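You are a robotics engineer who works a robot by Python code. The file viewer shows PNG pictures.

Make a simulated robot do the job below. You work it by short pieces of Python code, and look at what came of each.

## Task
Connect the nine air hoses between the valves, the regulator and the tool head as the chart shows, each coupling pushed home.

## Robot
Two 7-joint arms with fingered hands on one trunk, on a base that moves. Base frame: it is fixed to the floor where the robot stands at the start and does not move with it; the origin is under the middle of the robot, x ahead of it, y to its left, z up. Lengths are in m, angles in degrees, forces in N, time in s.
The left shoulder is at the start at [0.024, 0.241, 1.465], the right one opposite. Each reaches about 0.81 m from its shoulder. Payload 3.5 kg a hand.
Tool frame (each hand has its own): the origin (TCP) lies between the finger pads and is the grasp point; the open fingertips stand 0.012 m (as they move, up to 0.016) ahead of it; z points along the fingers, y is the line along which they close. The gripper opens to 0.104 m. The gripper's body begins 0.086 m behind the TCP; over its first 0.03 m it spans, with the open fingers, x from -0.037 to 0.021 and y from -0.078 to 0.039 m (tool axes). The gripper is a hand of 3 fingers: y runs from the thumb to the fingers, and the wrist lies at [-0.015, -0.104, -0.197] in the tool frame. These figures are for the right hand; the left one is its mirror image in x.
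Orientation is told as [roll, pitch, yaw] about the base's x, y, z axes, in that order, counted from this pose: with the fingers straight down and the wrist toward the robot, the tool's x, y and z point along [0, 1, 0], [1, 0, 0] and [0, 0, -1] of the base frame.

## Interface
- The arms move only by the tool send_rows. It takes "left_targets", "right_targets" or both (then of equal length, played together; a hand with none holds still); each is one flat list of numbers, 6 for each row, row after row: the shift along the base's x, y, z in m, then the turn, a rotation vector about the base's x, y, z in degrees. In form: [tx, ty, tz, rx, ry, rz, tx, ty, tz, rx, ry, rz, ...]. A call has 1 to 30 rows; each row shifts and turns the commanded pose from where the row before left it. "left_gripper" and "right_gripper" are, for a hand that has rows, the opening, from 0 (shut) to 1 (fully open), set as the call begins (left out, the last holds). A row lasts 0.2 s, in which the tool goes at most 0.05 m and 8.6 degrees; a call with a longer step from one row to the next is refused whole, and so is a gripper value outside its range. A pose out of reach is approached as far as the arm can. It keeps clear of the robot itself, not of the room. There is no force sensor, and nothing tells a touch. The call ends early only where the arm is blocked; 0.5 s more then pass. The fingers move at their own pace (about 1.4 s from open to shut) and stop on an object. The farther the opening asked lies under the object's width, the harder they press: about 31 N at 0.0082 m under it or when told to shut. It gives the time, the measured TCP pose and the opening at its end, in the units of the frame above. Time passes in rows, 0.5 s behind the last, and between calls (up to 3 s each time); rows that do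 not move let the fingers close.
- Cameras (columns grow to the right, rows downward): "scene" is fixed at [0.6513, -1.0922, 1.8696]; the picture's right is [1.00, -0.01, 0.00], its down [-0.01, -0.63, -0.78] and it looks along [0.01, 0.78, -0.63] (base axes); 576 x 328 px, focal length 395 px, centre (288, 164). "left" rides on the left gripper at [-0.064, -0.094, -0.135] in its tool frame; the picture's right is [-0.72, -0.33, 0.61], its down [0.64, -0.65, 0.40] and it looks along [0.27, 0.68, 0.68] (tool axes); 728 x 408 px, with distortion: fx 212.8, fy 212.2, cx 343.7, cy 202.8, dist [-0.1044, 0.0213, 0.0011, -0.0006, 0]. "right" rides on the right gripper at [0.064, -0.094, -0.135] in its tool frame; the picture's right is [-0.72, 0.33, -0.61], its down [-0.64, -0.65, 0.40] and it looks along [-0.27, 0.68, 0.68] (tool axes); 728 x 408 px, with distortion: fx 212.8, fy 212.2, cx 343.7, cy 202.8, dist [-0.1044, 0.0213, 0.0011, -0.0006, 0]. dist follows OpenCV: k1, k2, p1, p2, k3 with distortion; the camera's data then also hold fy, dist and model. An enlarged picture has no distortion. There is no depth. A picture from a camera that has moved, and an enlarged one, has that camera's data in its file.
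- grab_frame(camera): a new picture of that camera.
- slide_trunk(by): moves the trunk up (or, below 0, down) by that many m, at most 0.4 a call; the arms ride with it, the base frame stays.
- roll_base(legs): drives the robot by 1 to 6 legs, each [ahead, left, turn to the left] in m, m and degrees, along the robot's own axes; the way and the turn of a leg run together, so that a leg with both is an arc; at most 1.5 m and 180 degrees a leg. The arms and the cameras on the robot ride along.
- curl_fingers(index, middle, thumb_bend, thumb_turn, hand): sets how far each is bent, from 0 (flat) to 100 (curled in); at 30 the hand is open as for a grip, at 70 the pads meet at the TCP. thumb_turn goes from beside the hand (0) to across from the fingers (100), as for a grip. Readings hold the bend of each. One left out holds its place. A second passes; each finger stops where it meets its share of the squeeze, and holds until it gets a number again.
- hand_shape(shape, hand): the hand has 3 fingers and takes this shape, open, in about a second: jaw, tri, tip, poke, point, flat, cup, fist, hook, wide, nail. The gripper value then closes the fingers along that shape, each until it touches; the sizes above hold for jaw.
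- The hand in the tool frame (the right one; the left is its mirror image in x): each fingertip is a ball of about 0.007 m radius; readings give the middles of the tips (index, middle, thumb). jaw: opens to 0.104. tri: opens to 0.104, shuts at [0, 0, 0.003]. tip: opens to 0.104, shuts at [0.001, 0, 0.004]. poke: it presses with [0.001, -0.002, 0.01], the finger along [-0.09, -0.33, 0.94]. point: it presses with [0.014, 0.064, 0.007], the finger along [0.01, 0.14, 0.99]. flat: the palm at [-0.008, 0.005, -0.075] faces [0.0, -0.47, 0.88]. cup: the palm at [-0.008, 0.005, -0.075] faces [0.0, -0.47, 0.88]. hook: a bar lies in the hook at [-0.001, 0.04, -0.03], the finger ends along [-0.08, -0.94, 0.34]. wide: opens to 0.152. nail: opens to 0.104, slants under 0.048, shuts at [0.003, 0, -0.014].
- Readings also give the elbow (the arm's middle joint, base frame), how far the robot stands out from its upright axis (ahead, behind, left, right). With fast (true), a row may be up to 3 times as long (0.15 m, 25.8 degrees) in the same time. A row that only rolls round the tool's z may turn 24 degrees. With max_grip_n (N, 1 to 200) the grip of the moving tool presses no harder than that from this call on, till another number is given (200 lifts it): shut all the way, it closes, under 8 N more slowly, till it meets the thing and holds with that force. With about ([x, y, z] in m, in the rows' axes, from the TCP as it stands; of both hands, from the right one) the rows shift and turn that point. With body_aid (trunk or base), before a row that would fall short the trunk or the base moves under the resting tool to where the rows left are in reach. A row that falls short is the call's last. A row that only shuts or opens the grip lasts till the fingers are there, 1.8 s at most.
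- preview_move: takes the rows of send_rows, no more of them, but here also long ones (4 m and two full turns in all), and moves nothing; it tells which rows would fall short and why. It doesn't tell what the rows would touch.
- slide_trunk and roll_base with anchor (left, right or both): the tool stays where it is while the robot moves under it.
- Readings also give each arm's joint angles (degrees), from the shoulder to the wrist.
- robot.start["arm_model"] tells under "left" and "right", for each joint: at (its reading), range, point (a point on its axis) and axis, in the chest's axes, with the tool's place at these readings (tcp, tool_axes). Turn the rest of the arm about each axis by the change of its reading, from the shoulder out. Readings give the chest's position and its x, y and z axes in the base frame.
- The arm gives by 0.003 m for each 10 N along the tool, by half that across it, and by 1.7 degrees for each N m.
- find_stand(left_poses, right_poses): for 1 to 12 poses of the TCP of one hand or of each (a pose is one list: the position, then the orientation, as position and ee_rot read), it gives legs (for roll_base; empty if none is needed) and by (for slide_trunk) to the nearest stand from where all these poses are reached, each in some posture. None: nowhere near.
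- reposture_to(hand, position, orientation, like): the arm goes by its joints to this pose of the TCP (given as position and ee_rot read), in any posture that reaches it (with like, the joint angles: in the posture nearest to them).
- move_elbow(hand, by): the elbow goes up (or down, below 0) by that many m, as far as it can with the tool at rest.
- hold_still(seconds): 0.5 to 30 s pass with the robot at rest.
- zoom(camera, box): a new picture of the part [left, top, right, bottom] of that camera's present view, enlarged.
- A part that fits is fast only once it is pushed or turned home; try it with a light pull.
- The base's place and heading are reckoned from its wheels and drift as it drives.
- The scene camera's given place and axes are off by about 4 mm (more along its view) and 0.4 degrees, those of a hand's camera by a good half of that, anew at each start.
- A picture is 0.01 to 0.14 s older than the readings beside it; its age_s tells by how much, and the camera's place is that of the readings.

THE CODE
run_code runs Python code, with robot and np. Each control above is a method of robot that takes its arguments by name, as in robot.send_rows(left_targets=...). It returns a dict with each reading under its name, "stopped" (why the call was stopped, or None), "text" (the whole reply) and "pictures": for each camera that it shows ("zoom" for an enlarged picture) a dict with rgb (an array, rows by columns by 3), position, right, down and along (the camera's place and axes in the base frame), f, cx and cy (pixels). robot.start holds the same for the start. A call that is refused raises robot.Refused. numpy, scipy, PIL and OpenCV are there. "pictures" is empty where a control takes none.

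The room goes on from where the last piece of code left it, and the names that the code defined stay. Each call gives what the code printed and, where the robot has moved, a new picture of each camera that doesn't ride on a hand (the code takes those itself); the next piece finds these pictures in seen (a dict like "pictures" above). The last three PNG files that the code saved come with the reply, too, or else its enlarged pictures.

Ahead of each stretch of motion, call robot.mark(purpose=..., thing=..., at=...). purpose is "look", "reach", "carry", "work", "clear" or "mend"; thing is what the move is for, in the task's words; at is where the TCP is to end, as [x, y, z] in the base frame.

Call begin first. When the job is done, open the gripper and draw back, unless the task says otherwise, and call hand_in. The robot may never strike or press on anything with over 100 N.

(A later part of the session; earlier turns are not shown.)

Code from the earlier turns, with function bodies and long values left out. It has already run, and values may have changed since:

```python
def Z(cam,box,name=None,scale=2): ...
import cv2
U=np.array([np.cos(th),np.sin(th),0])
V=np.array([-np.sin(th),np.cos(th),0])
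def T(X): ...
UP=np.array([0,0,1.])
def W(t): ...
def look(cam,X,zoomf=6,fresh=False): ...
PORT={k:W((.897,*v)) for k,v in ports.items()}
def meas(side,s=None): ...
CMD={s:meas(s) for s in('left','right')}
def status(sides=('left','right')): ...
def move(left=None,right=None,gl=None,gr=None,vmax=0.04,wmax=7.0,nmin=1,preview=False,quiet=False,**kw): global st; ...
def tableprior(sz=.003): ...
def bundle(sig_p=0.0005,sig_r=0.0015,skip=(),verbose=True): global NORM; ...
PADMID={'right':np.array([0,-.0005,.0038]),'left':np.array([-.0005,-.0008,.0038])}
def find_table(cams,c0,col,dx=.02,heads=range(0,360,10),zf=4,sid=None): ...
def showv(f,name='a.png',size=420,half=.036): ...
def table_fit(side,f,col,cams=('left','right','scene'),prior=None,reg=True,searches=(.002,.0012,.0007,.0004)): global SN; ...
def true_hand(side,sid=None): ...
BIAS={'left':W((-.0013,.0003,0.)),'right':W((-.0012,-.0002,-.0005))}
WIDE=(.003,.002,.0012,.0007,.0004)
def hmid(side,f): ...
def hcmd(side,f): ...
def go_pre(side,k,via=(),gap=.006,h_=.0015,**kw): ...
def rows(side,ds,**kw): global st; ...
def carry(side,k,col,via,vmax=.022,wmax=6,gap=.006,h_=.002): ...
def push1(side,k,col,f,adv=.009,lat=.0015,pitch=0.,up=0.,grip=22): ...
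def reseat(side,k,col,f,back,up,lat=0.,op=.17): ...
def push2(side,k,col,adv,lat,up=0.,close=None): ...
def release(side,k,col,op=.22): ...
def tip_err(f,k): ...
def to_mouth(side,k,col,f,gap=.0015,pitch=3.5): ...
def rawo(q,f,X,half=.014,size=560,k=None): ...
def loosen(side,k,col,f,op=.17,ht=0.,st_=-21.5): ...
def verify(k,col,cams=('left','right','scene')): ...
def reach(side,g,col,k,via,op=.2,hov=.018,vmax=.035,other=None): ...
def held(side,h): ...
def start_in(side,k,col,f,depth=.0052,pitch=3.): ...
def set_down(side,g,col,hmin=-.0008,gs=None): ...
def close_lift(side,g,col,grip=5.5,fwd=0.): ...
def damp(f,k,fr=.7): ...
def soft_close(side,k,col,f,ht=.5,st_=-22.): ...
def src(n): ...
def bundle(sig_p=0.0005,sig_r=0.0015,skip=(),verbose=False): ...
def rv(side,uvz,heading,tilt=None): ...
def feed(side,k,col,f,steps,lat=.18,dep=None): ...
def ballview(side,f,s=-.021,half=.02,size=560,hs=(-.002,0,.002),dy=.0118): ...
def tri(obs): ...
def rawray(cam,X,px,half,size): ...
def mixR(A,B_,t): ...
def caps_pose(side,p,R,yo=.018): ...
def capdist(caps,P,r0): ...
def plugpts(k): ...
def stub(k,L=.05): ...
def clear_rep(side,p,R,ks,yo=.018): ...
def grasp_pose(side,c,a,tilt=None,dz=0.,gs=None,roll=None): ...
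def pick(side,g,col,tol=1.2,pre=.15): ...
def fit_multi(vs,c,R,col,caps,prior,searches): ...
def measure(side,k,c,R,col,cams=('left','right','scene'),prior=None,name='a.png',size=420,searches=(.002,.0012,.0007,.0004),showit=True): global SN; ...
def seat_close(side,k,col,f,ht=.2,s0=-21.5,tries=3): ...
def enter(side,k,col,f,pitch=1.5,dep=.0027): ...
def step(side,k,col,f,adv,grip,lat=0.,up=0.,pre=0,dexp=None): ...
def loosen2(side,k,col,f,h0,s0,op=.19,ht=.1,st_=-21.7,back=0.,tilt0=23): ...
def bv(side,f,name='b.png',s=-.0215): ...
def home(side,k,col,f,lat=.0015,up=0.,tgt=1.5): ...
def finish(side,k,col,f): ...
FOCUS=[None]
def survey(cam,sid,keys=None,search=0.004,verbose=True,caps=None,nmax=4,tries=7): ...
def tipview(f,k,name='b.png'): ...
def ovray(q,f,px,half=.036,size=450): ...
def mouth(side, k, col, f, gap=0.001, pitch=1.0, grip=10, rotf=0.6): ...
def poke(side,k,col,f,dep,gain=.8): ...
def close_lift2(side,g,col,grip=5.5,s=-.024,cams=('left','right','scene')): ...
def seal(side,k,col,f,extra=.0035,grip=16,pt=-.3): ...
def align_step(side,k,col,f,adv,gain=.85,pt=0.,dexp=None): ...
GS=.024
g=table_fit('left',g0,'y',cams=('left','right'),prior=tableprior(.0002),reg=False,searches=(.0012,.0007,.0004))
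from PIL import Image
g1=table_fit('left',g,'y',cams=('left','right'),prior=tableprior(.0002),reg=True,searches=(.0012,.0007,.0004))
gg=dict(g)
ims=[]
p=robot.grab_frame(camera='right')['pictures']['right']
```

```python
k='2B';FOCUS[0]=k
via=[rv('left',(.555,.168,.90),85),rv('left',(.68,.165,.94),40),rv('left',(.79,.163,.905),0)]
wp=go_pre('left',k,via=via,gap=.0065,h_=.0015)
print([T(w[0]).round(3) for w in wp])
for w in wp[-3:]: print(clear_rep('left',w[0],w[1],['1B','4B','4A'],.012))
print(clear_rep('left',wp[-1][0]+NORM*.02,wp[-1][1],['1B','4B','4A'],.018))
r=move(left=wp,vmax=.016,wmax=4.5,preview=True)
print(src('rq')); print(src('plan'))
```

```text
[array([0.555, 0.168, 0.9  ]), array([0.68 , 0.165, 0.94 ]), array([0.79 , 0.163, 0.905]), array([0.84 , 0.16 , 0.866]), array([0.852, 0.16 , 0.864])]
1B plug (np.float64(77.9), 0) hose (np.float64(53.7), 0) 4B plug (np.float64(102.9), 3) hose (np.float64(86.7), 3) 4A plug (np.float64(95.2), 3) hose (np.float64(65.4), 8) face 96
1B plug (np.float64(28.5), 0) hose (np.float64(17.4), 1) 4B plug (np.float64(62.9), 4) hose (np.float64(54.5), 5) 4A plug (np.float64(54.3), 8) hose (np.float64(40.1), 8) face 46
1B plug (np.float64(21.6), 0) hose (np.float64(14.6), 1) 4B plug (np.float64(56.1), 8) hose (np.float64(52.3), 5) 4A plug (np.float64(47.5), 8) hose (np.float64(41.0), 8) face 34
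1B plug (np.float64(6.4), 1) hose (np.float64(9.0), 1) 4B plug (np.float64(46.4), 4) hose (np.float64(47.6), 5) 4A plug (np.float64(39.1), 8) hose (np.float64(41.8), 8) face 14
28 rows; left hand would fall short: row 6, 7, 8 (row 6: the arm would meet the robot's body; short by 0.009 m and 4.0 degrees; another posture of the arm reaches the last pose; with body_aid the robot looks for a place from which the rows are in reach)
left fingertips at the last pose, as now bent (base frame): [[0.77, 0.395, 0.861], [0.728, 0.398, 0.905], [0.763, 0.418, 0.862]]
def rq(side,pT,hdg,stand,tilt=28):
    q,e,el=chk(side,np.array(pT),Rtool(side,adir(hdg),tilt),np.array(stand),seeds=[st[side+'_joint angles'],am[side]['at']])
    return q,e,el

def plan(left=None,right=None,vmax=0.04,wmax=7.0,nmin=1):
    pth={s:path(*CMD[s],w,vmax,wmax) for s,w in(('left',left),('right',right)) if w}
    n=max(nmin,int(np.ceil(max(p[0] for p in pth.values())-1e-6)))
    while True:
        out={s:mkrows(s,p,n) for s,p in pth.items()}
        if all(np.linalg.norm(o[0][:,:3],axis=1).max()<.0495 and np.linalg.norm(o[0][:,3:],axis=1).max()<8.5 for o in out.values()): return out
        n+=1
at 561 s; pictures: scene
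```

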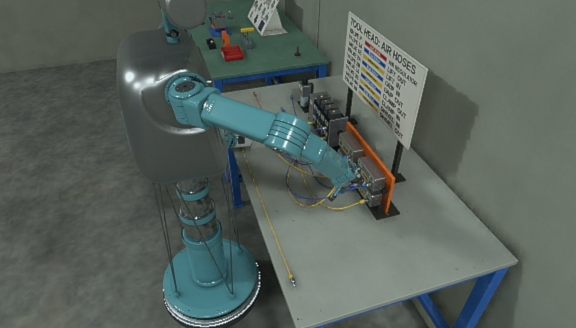

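```python
for via in ([rv('left',(.59,.168,.885),88),rv('left',(.70,.168,.925),55),rv('left',(.79,.163,.905),8)],
            [rv('left',(.58,.172,.88),80),rv('left',(.69,.175,.92),40),rv('left',(.79,.163,.905),3)]):
    wp=go_pre('left',k,via=via,gap=.0065,h_=.0015)
    r=move(left=wp,vmax=.016,wmax=4.5,preview=True)
print({a:b for a,b in r.items() if a not in('pictures','text')})
```

```text
27 rows; every row is in reach
left fingertips at the last pose, as now bent (base frame): [[0.77, 0.395, 0.861], [0.728, 0.398, 0.905], [0.763, 0.418, 0.862]]
26 rows; every row is in reach
left fingertips at the last pose, as now bent (base frame): [[0.769, 0.395, 0.861], [0.728, 0.398, 0.905], [0.762, 0.418, 0.862]]
{'stopped': None, 'every row is in reach': '', 'left fingertips at the last pose, as now bent (base frame)': [[0.769, 0.395, 0.861], [0.728, 0.398, 0.905], [0.762, 0.418, 0.862]]}
at 561 s; pictures: scene
```

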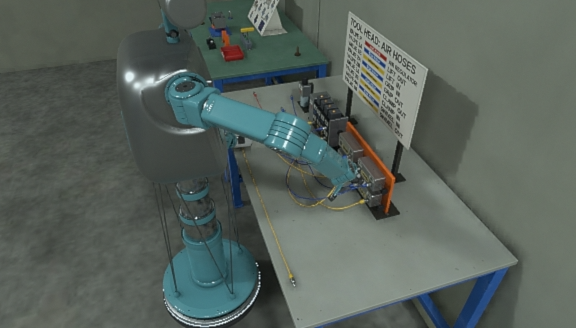

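```python
via=[rv('left',(.585,.170,.882),84),rv('left',(.695,.172,.922),46),rv('left',(.79,.163,.905),5)]
f=carry('left',k,'y',via,vmax=.015,wmax=4.2,h_=.0015,gap=.007)
print(held('left',None)); bv('left',f,s=-.024)
```

```text
l T [0.849  0.1602 0.8639] err mm [-2.   0.3 -0.2] deg [-0.2  -0.3   0.03] gap 0.0001 idx [-1.5  4.1  4.2] thb [ 0.1 -5.6  3. ] elb [0.51 0.39 1.16] q [ 51  41 -89  73   6   6  -7]
2B: tip gap 5.4 lateral -17.78 up 8.74 (sd 0.62 0.39) yaw -1.6 pitch 10.1 n [(111, 17), (84, 22)]
[-26.8  15.9  -0.3] [-26.8  16.6  -0.1]
nail offset (x,z) -0.6 -0.6 score 422 -> pad s -27.3 h -0.2
tips apart 9.9
False
dy 11.8
at 567 s; pictures: scene, a.png, b.png
```

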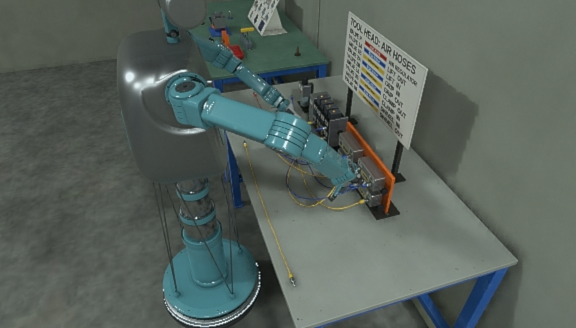

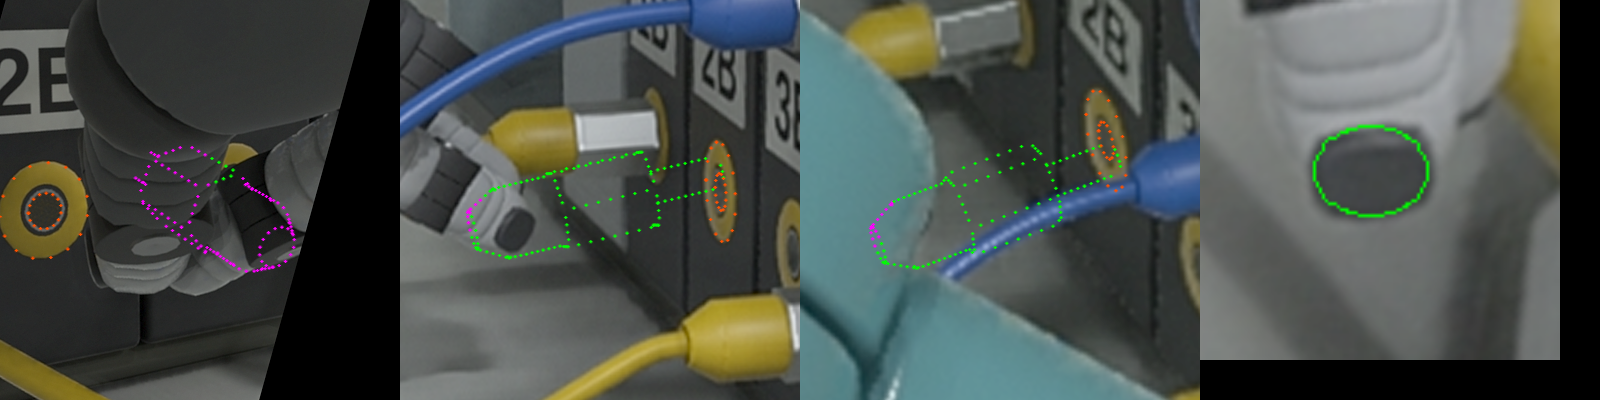

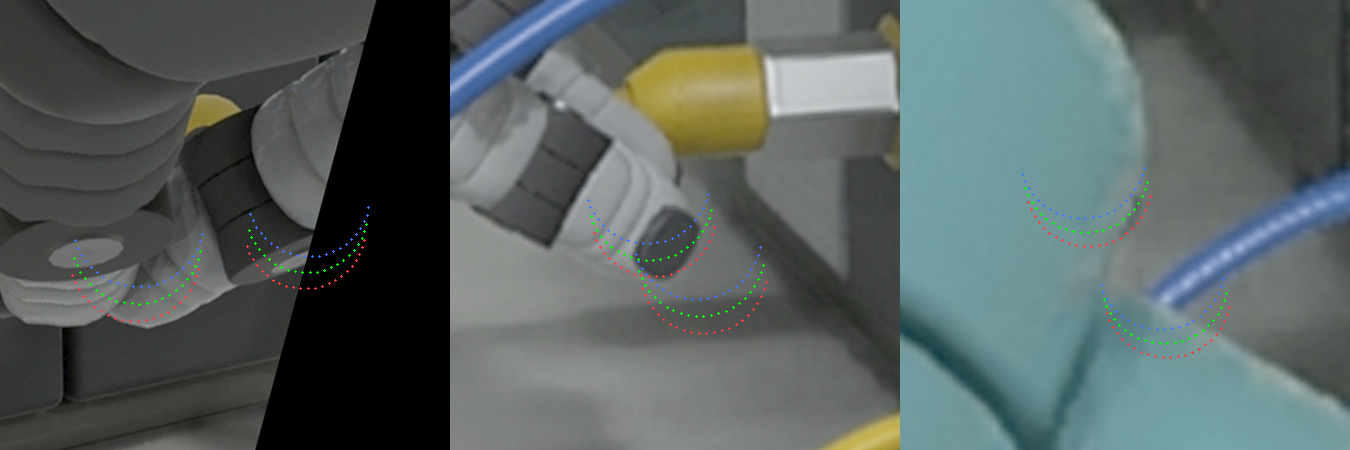

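```python
p=Z('scene',[205,115,301,170]); Image.fromarray(p['rgb']).resize((1152,656)).save('a.png')
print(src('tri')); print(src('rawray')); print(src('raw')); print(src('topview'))
g=find_table(['scene'],W((.535,.175,.8265)),'y',dx=.03,heads=range(40,140,10),zf=6); showv(g,'b.png',size=500)
```

```text
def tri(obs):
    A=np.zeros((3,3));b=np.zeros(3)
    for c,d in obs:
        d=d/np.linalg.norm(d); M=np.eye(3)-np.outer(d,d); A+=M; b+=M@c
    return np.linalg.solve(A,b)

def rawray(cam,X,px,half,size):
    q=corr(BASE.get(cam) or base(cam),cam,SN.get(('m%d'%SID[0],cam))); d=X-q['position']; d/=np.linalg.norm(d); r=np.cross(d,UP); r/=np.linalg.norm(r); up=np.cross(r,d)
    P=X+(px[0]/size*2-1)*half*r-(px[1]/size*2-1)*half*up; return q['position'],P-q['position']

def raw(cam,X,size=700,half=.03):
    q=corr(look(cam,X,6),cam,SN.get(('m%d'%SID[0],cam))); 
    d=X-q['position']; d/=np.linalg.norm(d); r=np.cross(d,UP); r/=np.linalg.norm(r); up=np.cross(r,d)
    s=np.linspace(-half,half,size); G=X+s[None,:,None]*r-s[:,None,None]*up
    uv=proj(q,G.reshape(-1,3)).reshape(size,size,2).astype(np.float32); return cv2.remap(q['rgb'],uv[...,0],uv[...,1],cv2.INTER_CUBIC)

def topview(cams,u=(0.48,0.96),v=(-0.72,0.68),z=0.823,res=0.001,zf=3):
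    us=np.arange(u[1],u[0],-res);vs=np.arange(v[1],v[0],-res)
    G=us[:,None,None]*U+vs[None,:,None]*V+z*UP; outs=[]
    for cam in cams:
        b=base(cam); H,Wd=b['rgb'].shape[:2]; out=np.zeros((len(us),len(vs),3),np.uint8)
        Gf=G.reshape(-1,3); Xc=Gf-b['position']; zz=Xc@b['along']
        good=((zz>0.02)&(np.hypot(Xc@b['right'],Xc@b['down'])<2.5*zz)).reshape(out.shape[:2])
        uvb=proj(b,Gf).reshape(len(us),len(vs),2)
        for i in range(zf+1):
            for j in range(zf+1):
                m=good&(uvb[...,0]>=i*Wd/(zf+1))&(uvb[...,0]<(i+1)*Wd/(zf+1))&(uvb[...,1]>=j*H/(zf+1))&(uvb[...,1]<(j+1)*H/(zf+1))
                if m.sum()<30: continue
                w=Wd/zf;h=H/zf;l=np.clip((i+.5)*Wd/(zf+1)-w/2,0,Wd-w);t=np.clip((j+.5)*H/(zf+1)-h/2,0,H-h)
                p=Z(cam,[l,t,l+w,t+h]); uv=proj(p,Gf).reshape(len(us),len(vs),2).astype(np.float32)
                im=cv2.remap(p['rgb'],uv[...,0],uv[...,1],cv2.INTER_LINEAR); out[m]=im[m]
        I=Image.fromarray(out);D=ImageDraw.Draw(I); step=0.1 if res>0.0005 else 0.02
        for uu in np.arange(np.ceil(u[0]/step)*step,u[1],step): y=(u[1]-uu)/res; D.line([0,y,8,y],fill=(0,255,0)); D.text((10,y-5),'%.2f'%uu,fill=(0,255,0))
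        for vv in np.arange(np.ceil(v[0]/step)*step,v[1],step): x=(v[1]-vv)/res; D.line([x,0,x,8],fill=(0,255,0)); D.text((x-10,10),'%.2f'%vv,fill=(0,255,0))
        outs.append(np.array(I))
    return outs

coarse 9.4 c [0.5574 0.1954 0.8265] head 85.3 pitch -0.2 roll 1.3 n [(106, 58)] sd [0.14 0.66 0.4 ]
at 567 s; pictures: a.png, b.png
```

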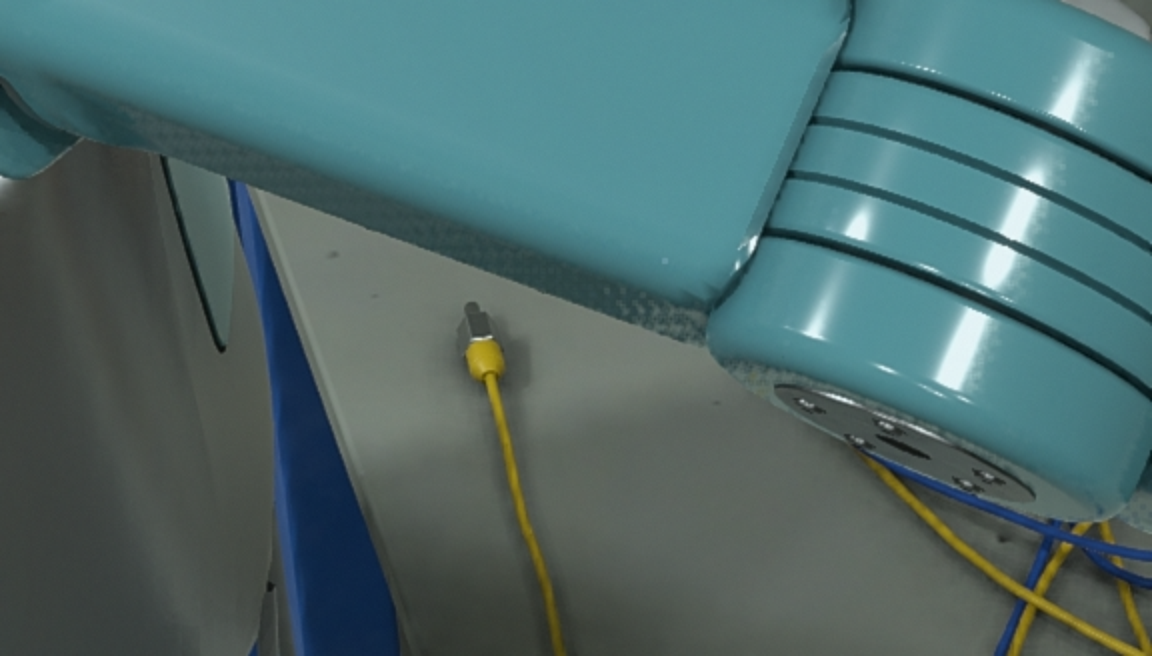

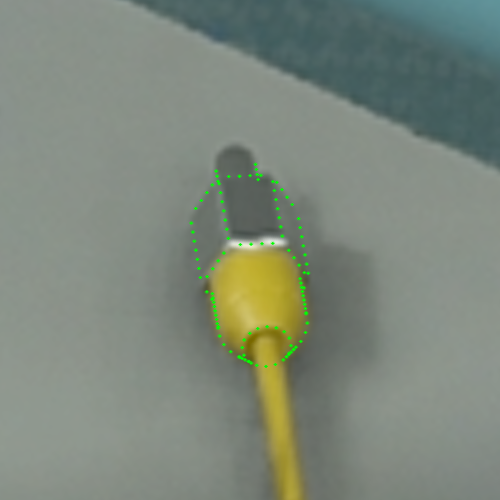

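```python
print([ (j['range']) for j in robot.start['arm_model']['left']['joints']] if 'joints' in robot.start['arm_model']['left'] else robot.start['arm_model']['left'].get('range'))
HM=np.array([(333,222),(350,200),(395,160),(410,148),(560,190),(728,160),(728,408),(545,408),(450,290),(410,255),(370,288),(315,270),(312,252),(352,245)],np.float32)
def campix(side,p,R,X):
    m=1 if side=='right' else -1
    c=p+R@np.array([.064*m,-.094,-.135]); 
    if side=='right': r,d,a=np.array([-.72,.33,-.61]),np.array([-.64,-.65,.40]),np.array([-.27,.68,.68])
    else: r,d,a=np.array([-.72,-.33,.61]),np.array([.64,-.65,.40]),np.array([.27,.68,.68])
    w=R.T@(X-c); x,y=w@r/(w@a),w@d/(w@a); r2=x*x+y*y; kk=1-.1044*r2+.0213*r2*r2
    px=(343.7+212.8*x*kk,202.8+212.2*y*kk)
    return np.round(px),(round(-cv2.pointPolygonTest(HM,(float(px[0]),float(px[1])),True)) if side=='right' else None),round(float(np.linalg.norm(w)),2),T(c).round(2)
for uvz,hh,tl in [((.74,-.28,.96),5,50),((.74,-.25,.96),10,50),((.76,-.25,.97),12,50),((.76,-.20,.97),12,55),((.72,-.2,.96),5,55),((.78,-.22,.98),15,55)]:
    p_,R_=rv('right',uvz,hh,tl)
    print(uvz,hh,tl,[campix('right',p_,R_,X) for X in (W((.557,.17,.827)),PORT['2B']-NORM*.02)])
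```

```text
[[-66.0, 170.0], [-23.0, 147.0], [-147.0, 147.0], [2.0, 144.0], [-164.0, 164.0], [-115.0, 115.0], [-172.0, 172.0]]
(0.74, -0.28, 0.96) 5 50 [(array([351.,  16.]), 145, 0.58, array([ 0.6 , -0.39,  1.  ])), (array([355., 153.]), 31, 0.63, array([ 0.6 , -0.39,  1.  ]))]
(0.74, -0.25, 0.96) 10 50 [(array([348.,  35.]), 129, 0.57, array([ 0.61, -0.37,  1.  ])), (array([350., 171.]), 22, 0.61, array([ 0.61, -0.37,  1.  ]))]
(0.76, -0.25, 0.97) 12 50 [(array([344.,  33.]), 132, 0.58, array([ 0.64, -0.37,  1.01])), (array([346., 169.]), 25, 0.6, array([ 0.64, -0.37,  1.01]))]
(0.76, -0.2, 0.97) 12 55 [(array([342.,  21.]), 144, 0.53, array([ 0.64, -0.32,  0.99])), (array([335., 171.]), 31, 0.56, array([ 0.64, -0.32,  0.99]))]
(0.72, -0.2, 0.96) 5 55 [(array([344.,  16.]), 147, 0.5, array([ 0.58, -0.31,  0.98])), (array([341., 168.]), 30, 0.57, array([ 0.58, -0.31,  0.98]))]
(0.78, -0.22, 0.98) 15 55 [(array([342.,  24.]), 141, 0.56, array([ 0.66, -0.35,  1.  ])), (array([333., 168.]), 35, 0.57, array([ 0.66, -0.35,  1.  ]))]
at 567 s; pictures: none, as the robot has not moved
```

```python
other=[rv('right',(.80,-.27,.985),6,52),rv('right',(.77,-.17,.98),14,55)]
via=[rv('left',(.80,.163,.895),3),rv('left',(.70,.172,.92),44),rv('left',(.59,.171,.885),80)]
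pg,Rg=grasp_pose('left',g['c'],g['R'][:,0]); pg=pg-BIAS['left']
r=move(left=via+[(pg+UP*.03,Rg),(pg+UP*.016,Rg)],right=other,vmax=.03,preview=True)
if 'fall short' not in r['text']:
    robot.mark(purpose='mend',thing='yellow hose coupling for 2B',at=[float(x) for x in pg])
    move(left=via+[(pg+UP*.03,Rg),(pg+UP*.016,Rg)],right=other,vmax=.03,gl=.21,max_grip_n=200)
    g0=g
    g=table_fit('left',g0,'y',prior=tableprior(.0005),searches=WIDE); print(hcmd('left',g),hmid('left',g)); showv(g,'a.png',size=450)
```

```text
15 rows; every row is in reach
left fingertips at the last pose, as now bent (base frame): [[0.485, 0.329, 0.844], [0.486, 0.288, 0.89], [0.475, 0.327, 0.846]]
right fingertips at the last pose, as now bent (base frame): [[0.781, 0.083, 0.978], [0.76, 0.045, 1.014], [0.799, 0.051, 0.978]]
l T [0.5552 0.1684 0.8482] err mm [-2.8  0.4  0.4] deg [ 0.08 -0.31  0.09] gap 0.0219 idx [ 0.1 18.   3.4] thb [ -0.3 -19.1   2.3] elb [0.28 0.26 1.03] q [-10  15 -54 105 -62 -93  35]
r T [ 0.7707 -0.1704  0.9789] err mm [ 0.7 -0.4 -1.1] deg [ 0.1   0.02 -0.3 ] gap 0.0226 idx [ 0. 18.  4.] thb [  0.8 -18.5   2.8] elb [ 0.49 -0.51  1.22] q [  58   57  -92  108 -123    4  118]
c [0.5569 0.1962 0.8264] head 85.6 pitch -0.1 roll 0.1 n [(90, 62), (100, 54)] sd [0.08 0.08 0.07] [array([-24.8, -18.3,  20. ]), array([-25.9,  18.8,  19.5])]
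[-24.8  -0.5  18.6] [-24.9   0.4  18.8]
at 570 s; pictures: scene, a.png
```

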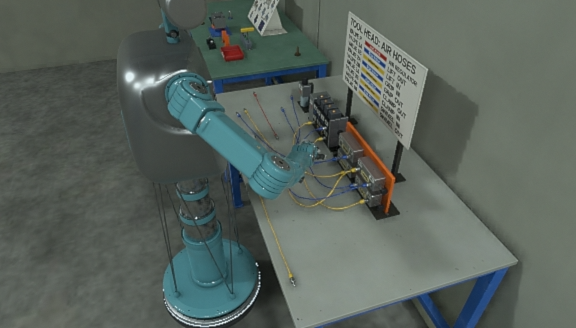

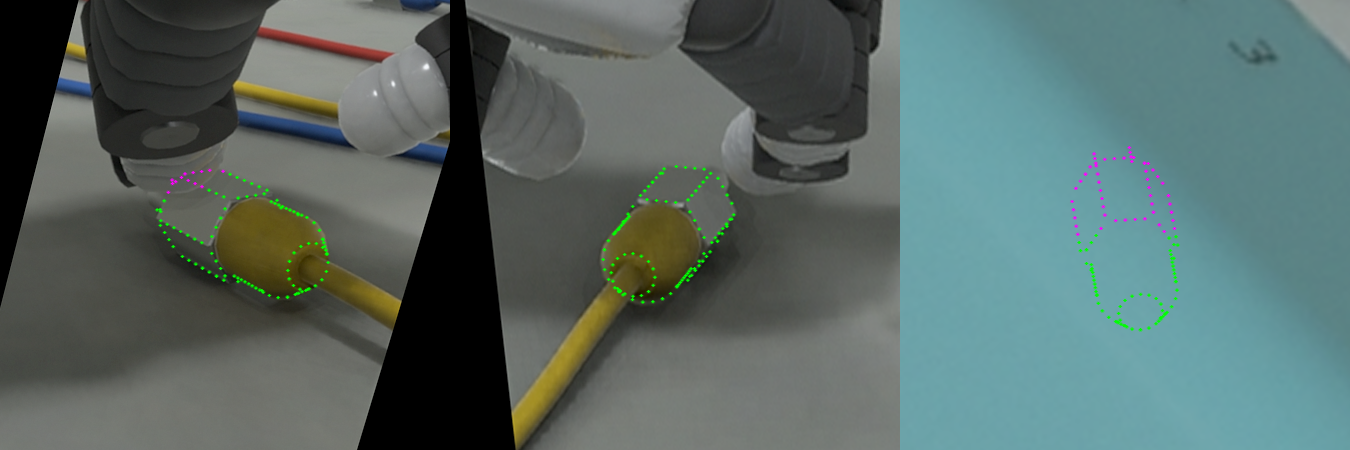

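```python
def set_down(side,g,col,hmin=-.0008,gs=None,cams=('left','right','scene'),op=None):
    pc,Rc=CMD[side]; gs=gs or GS; a=g['R'][:,0]*np.array([1,1,0]); a/=np.linalg.norm(a)
    Xb=g['c']-g['R'][:,0]*gs
    pp,RR=true_hand(side); pr,Rr=meas(side); now=(pp+RR@PADMID[side])*.6+.4*(pr+Rr@PADMID[side])
    Rg=grasp_pose(side,g['c'],a)[1]; d=Xb+UP*hmin-now
    pg=pc+Rc@PADMID[side]+d-Rg@PADMID[side]; print('shift',(T(d)*1000).round(1))
    kw={side:[(pg+UP*.009,Rg),(pg,Rg)]}
    if op is not None: kw['g'+side[0]]=op
    move(**kw,vmax=.008)
    h=table_fit(side,g,col,cams=cams,prior=tableprior(.0008)); print('open',hcmd(side,h),hmid(side,h)); return h
g0=g
g=set_down('left',g0,'y',hmin=-.0008,cams=('left','right'))
showv(g,'a.png',size=450); bv('left',g,s=-.024)
```

```text
shift [  0.4   1.  -19.7]
l T [0.5569 0.1701 0.8297] err mm [-1.5  1.1  1.5] deg [ 0.17 -0.41 -0.27] gap 0.022 idx [ 0.1 18.   3.4] thb [  0.3 -18.9   3.3] elb [0.29 0.26 1.04] q [ -9  14 -54 100 -61 -91  38]
c [0.5551 0.1961 0.8265] head 89.2 pitch 0.3 roll -0.6 n [(56, 34), (69, 31)] sd [0.17 0.11 0.16] [array([-23.4, -19.9,   2.1]), array([-20.9,  17. ,   1.3])]
open [-23.6  -1.1  -1.1] [-22.2  -1.1   0.9]
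dy 18.5
at 571 s; pictures: scene, a.png, b.png
```

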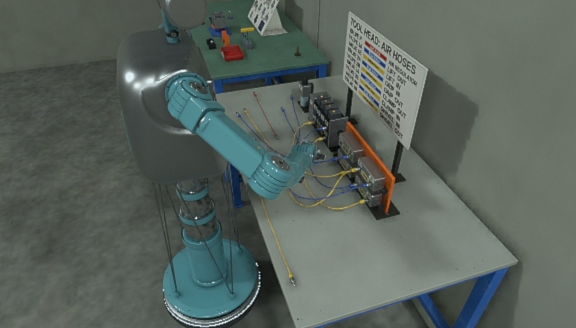

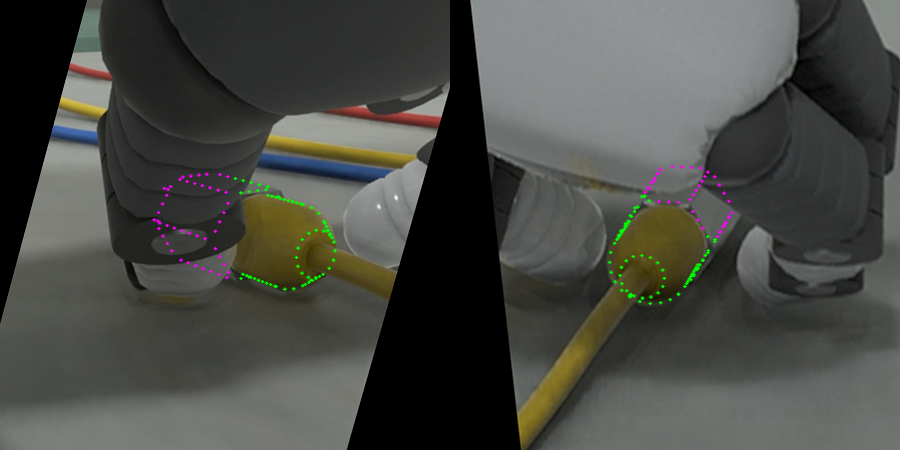

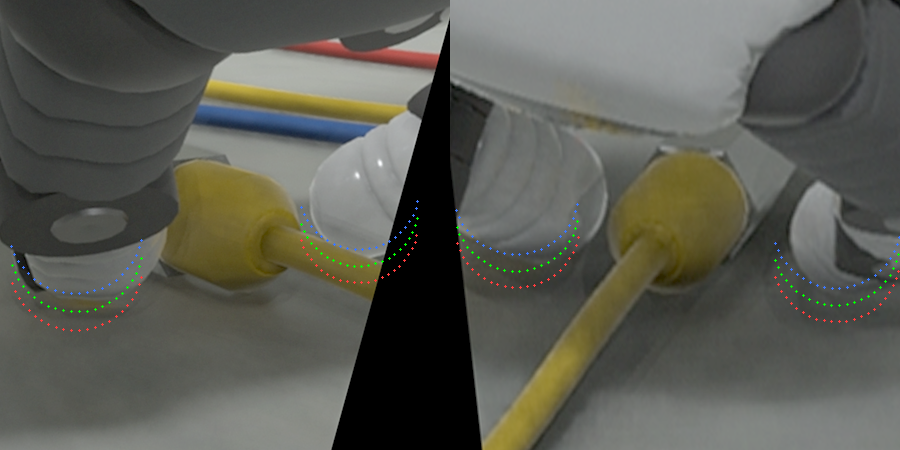

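```python
rows('left',[-UP*.0014-U*.0012-V*.0012],left_gripper=.18)
g1=table_fit('left',g,'y',cams=('left','right'),prior=tableprior(.0005)); print(hcmd('left',g1),hmid('left',g1))
showv(g1,'a.png',size=450); bv('left',g1,s=-.024)
```

```text
l T [0.5569 0.1684 0.8283] err mm [-0.3  0.7  1.5] deg [-0.05 -0.6  -0.07] gap 0.0195 idx [-0.8 10.5  1.9] thb [  0.9 -11.9   0.3] elb [0.29 0.26 1.03] q [ -9  14 -54 100 -62 -91  38]
c [0.5587 0.1948 0.8267] head 86.7 pitch 1.0 roll 0.2 n [(39, 22), (32, 11)] sd [0.29 0.12 0.22] [array([-25. ,  -9.6,   0. ]), array([-24.6,  12.8,   1.7])]
[-23.8   2.7  -2.4] [-23.1   1.6  -1.3]
dy 14.3
at 572 s; pictures: scene, a.png, b.png
```

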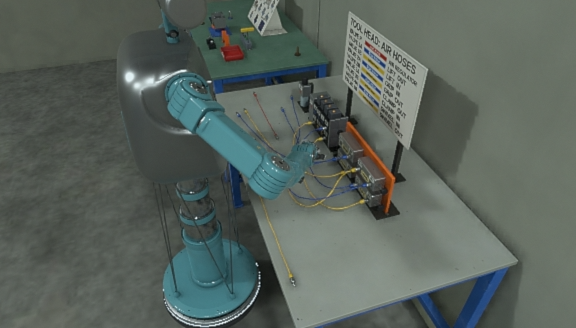

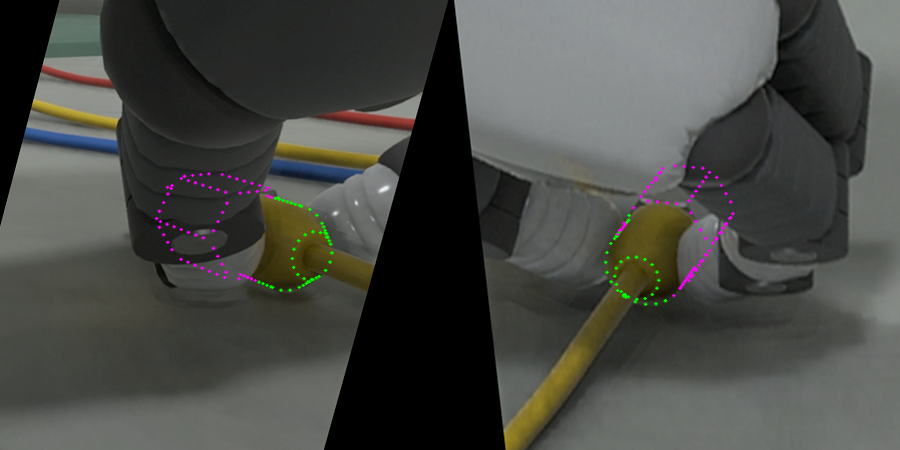

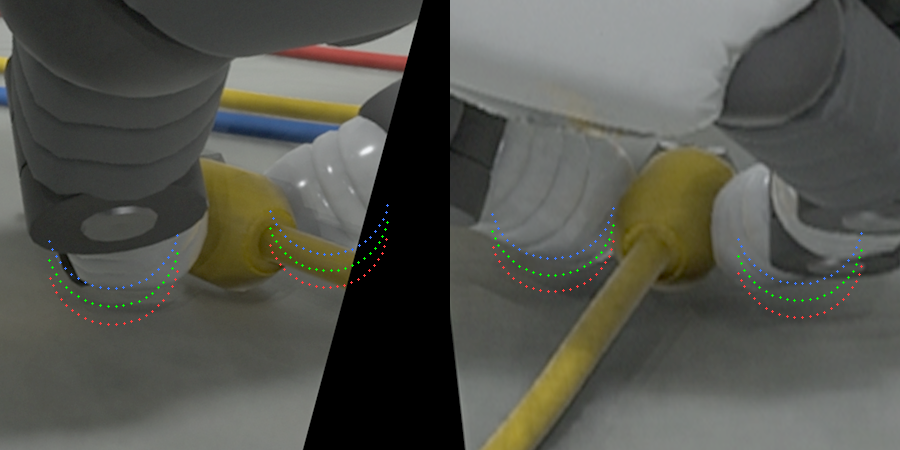

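```python
rows('left',[UP*.0008+U*.0004])
h=close_lift2('left',g1,'y',cams=('left','right'))
```

```text
l T [0.5575 0.1679 0.8295] err mm [-0.2  0.1  1.9] deg [ 0.07 -0.41 -0.17] gap 0.0172 idx [-0.8 11.9  2.1] thb [  0.6 -15.1   1.9] elb [0.29 0.26 1.03] q [ -9  14 -54 100 -62 -91  38]
l T [0.558  0.1669 0.8298] err mm [ 0.4 -0.9  2.2] deg [-0.03 -0.4  -0.17] gap 0.0128 idx [-1.1 10.7  2.3] thb [  1.4 -13.2   1.8] elb [0.29 0.26 1.03] q [ -9  14 -54 100 -62 -91  38]
l T [0.5553 0.1695 0.8412] err mm [-2.3  1.7 -0.4] deg [-0.02 -0.3  -0.27] gap 0.0125 idx [-1.1 10.7  2.3] thb [  0.1 -14.2   3.4] elb [0.28 0.26 1.03] q [-10  15 -54 103 -62 -92  36]
c [0.555  0.1888 0.8395] head 94.8 pitch -2.0 roll -8.6 n [(63, 13), (45, 18)] sd [0.2  0.24 0.27] [array([-19.5,  -9.2,  -1.4]), array([-13.8,  15.1,  -1.5])]
tips apart 25.0
c [0.5572 0.1894 0.8389] head 89.8 pitch -3.5 roll 14.1 n [(68, 18), (46, 24)] sd [0.25 0.23 0.25] [-18.1   2.   -1.3] [-16.7   2.6  -1.8] True
dy 12.4
at 575 s; pictures: scene, a.png, b.png
```

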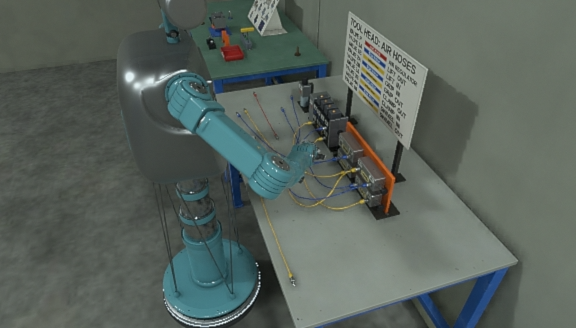

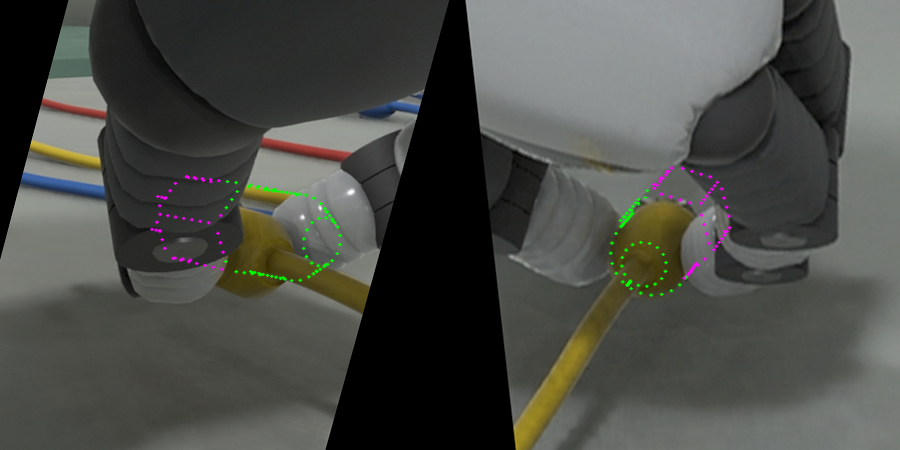

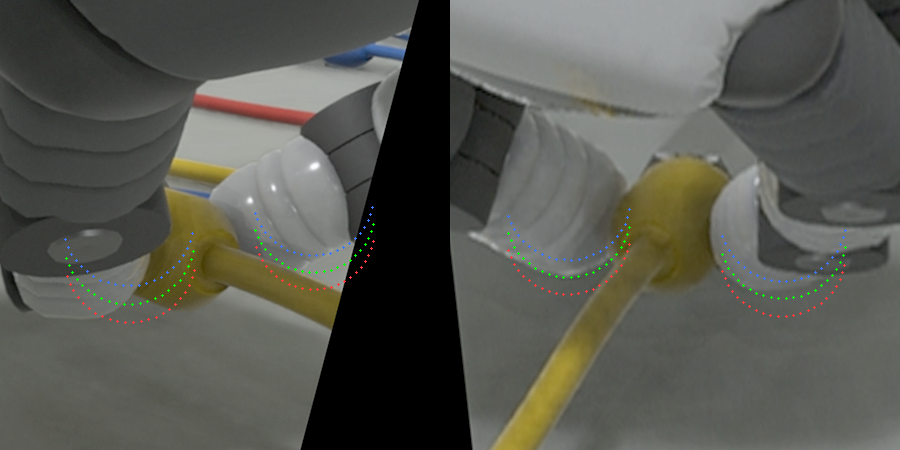

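```python
via=[rv('left',(.575,.160,.868),84),rv('left',(.63,.158,.895),70),rv('left',(.705,.165,.915),42),rv('left',(.79,.163,.90),5)]
wp=go_pre('left',k,via=via,gap=.007,h_=.001)
r=move(left=wp,vmax=.014,wmax=4.2,preview=True)
if 'fall short' not in r['text']:
    f=carry('left',k,'y',via,vmax=.014,wmax=4.2,h_=.001,gap=.007)
    print(held('left',None)); bv('left',f,s=-.024)
```

```text
28 rows; every row is in reach
left fingertips at the last pose, as now bent (base frame): [[0.768, 0.395, 0.861], [0.728, 0.398, 0.905], [0.761, 0.419, 0.861]]
l T [0.8482 0.1617 0.8624] err mm [-2.9  1.8 -1.2] deg [-0.1   0.1  -0.17] gap 0.0127 idx [-1.1 10.7  2.3] thb [  0.6 -12.6   3.4] elb [0.52 0.39 1.17] q [ 52  41 -90  72   7   6  -8]
2B: tip gap 6.5 lateral 1.47 up 0.95 (sd 0.26 0.13) yaw 1.4 pitch 3.3 n [(40, 14), (70, 38), (73, 46)]
[-25.3   0.9   0.5] [-24.5  -0.5   2.3]
nail offset (x,z) 2.6 0.4 score 289 -> pad s -23.8 h 2.9
tips apart 23.4
True
dy 11.8
at 581 s; pictures: scene, a.png, b.png
```

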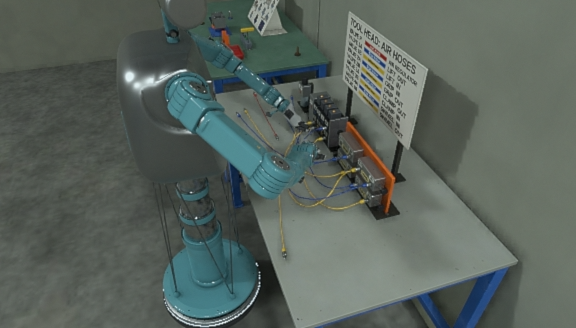

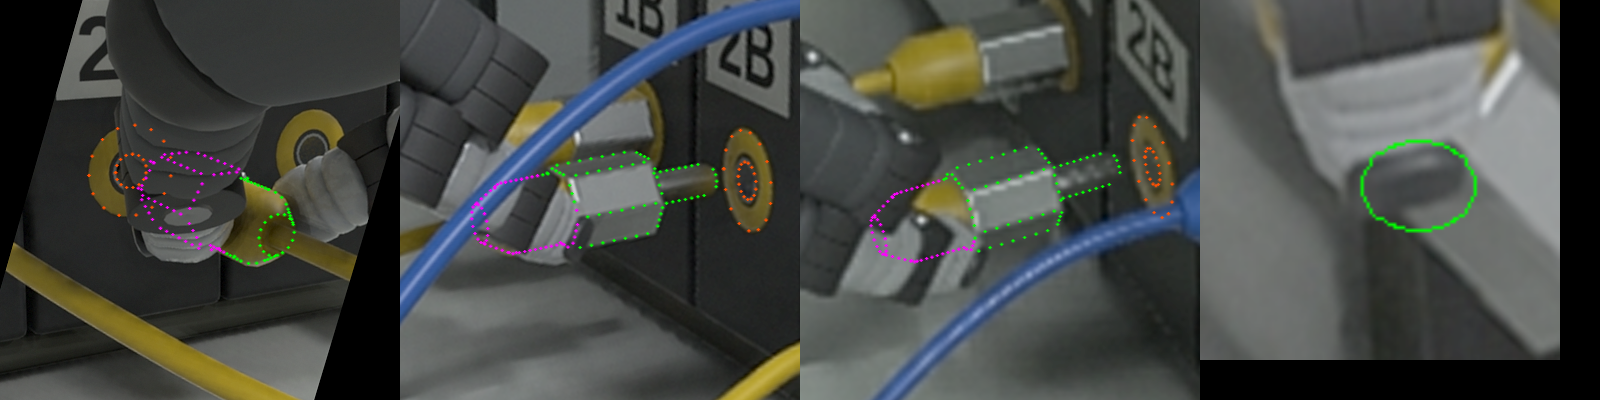

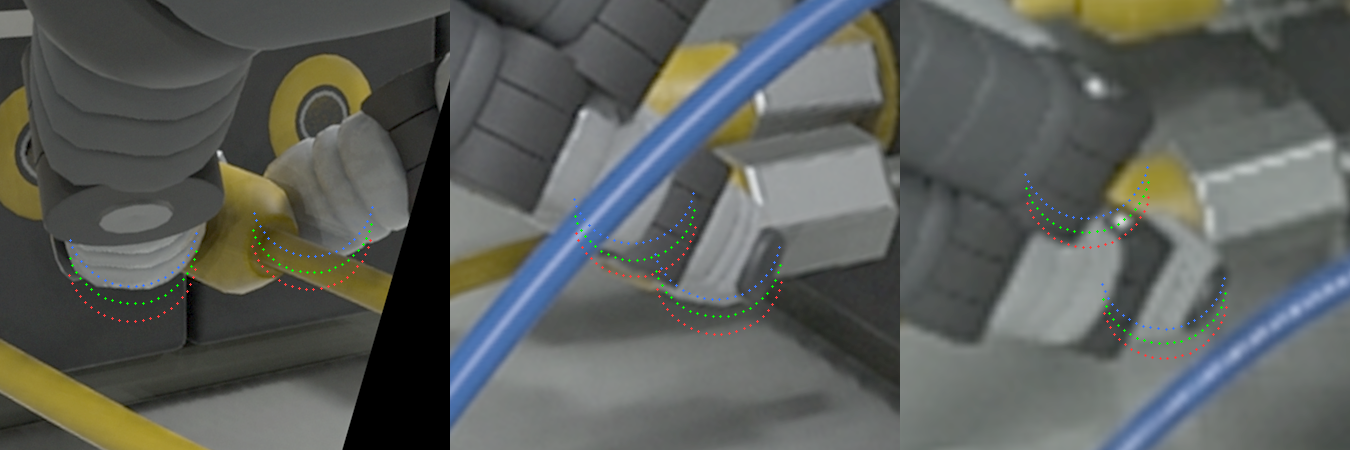

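```python
f=mouth('left',k,'y',f,pitch=0.5,grip=9); print(held('left',None))
```

```text
l T [0.8534 0.1601 0.8629] err mm [-3.2  1.1 -1.6] deg [-0.07  0.04  0.09] gap 0.0121 idx [ 0.1 10.4  3.8] thb [  2.1 -12.7   2.3] elb [0.53 0.38 1.18] q [ 58  40 -98  70   9   8  -3]
2B: tip gap 1.1 lateral -0.84 up -0.74 (sd 0.30 0.13) yaw -0.1 pitch 0.4 n [(44, 17), (61, 31), (67, 42)]
[-26.1   0.4   1.6] [-24.4  -0.1   2.8]
nail offset (x,z) 2.0 0.6 score 277 -> pad s -24.1 h 2.3
dy 11.8
tips apart 23.2
True
at 582 s; pictures: scene, a.png, b.png
```

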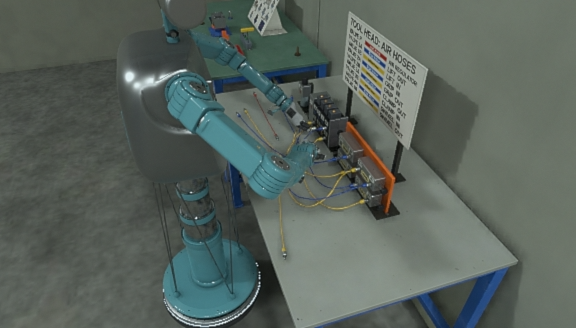

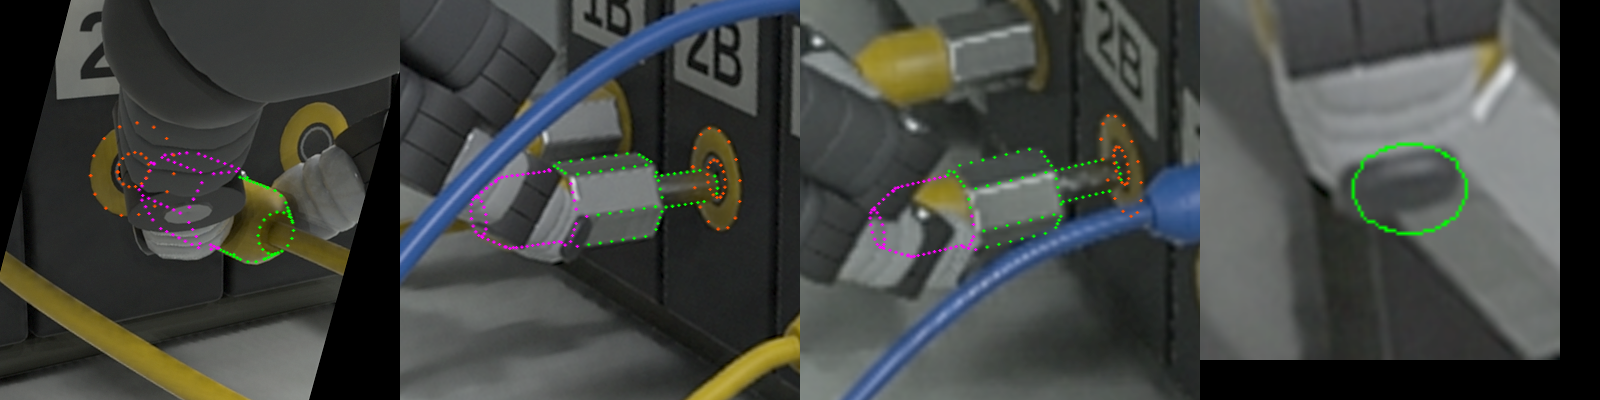

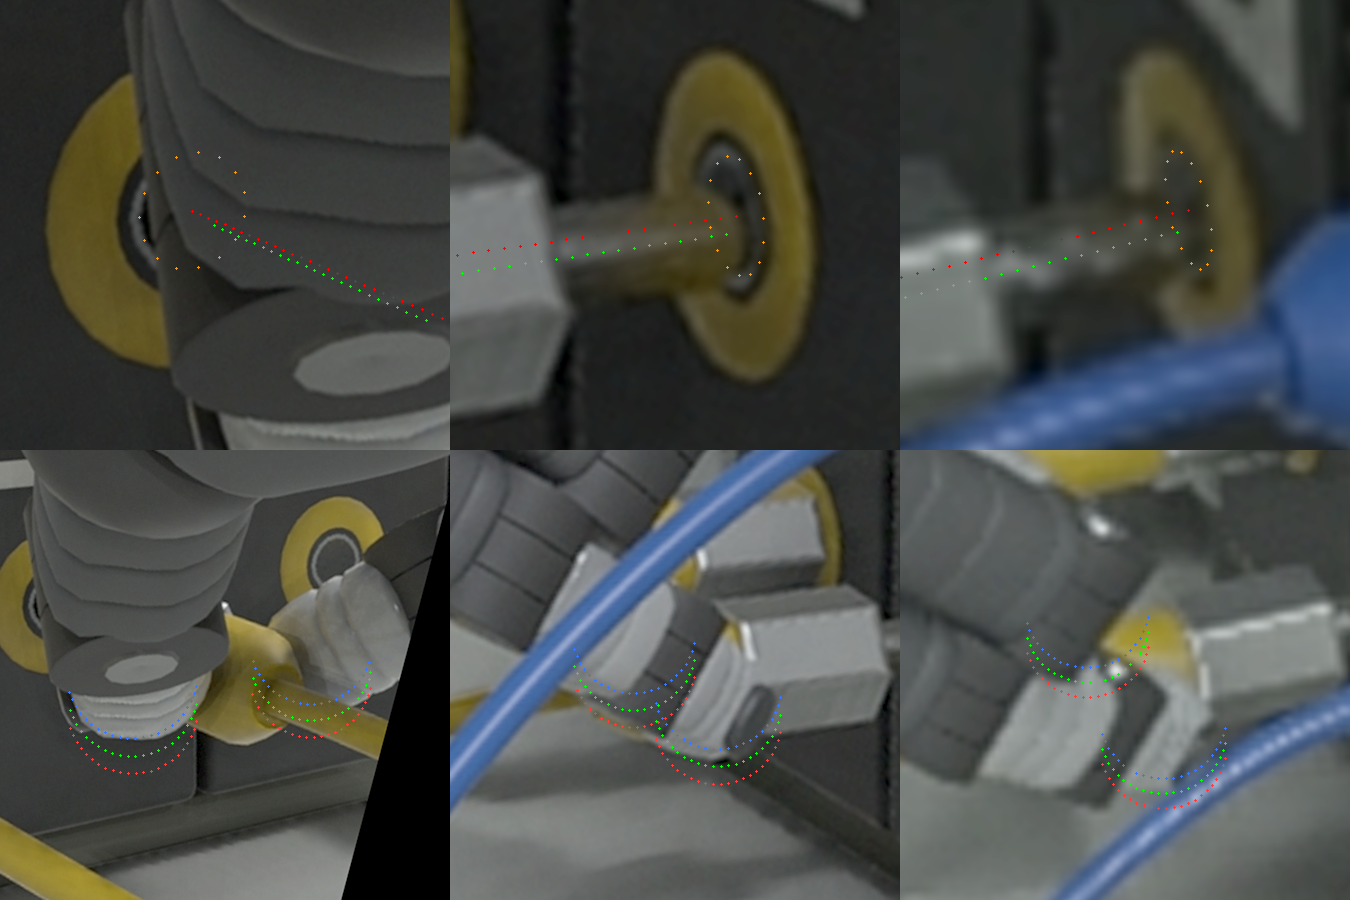

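```python
f=poke('left',k,'y',f,.0015,gain=.75)
```

```text
l T [0.8571 0.1599 0.8639] err mm [-2.1  0.3 -1.2] deg [0.03 0.03 0.09] gap 0.0121 idx [ 0.1 10.4  3.8] thb [  2.1 -12.7   2.3] elb [0.53 0.38 1.18] q [ 58  39 -98  69   9   8  -3]
2B: tip gap -1.6 lateral -0.08 up -0.24 (sd 0.30 0.14) yaw 0.1 pitch 0.8 n [(49, 21), (68, 31), (61, 37)]
[-24.4  -0.2   2.7] [-24.5  -0.1   3.2]
nail offset (x,z) 0.8 -0.2 score 287 -> pad s -24.5 h 2.7
dy 11.8
tips apart 23.2
True
at 583 s; pictures: scene, a.png, b.png
```

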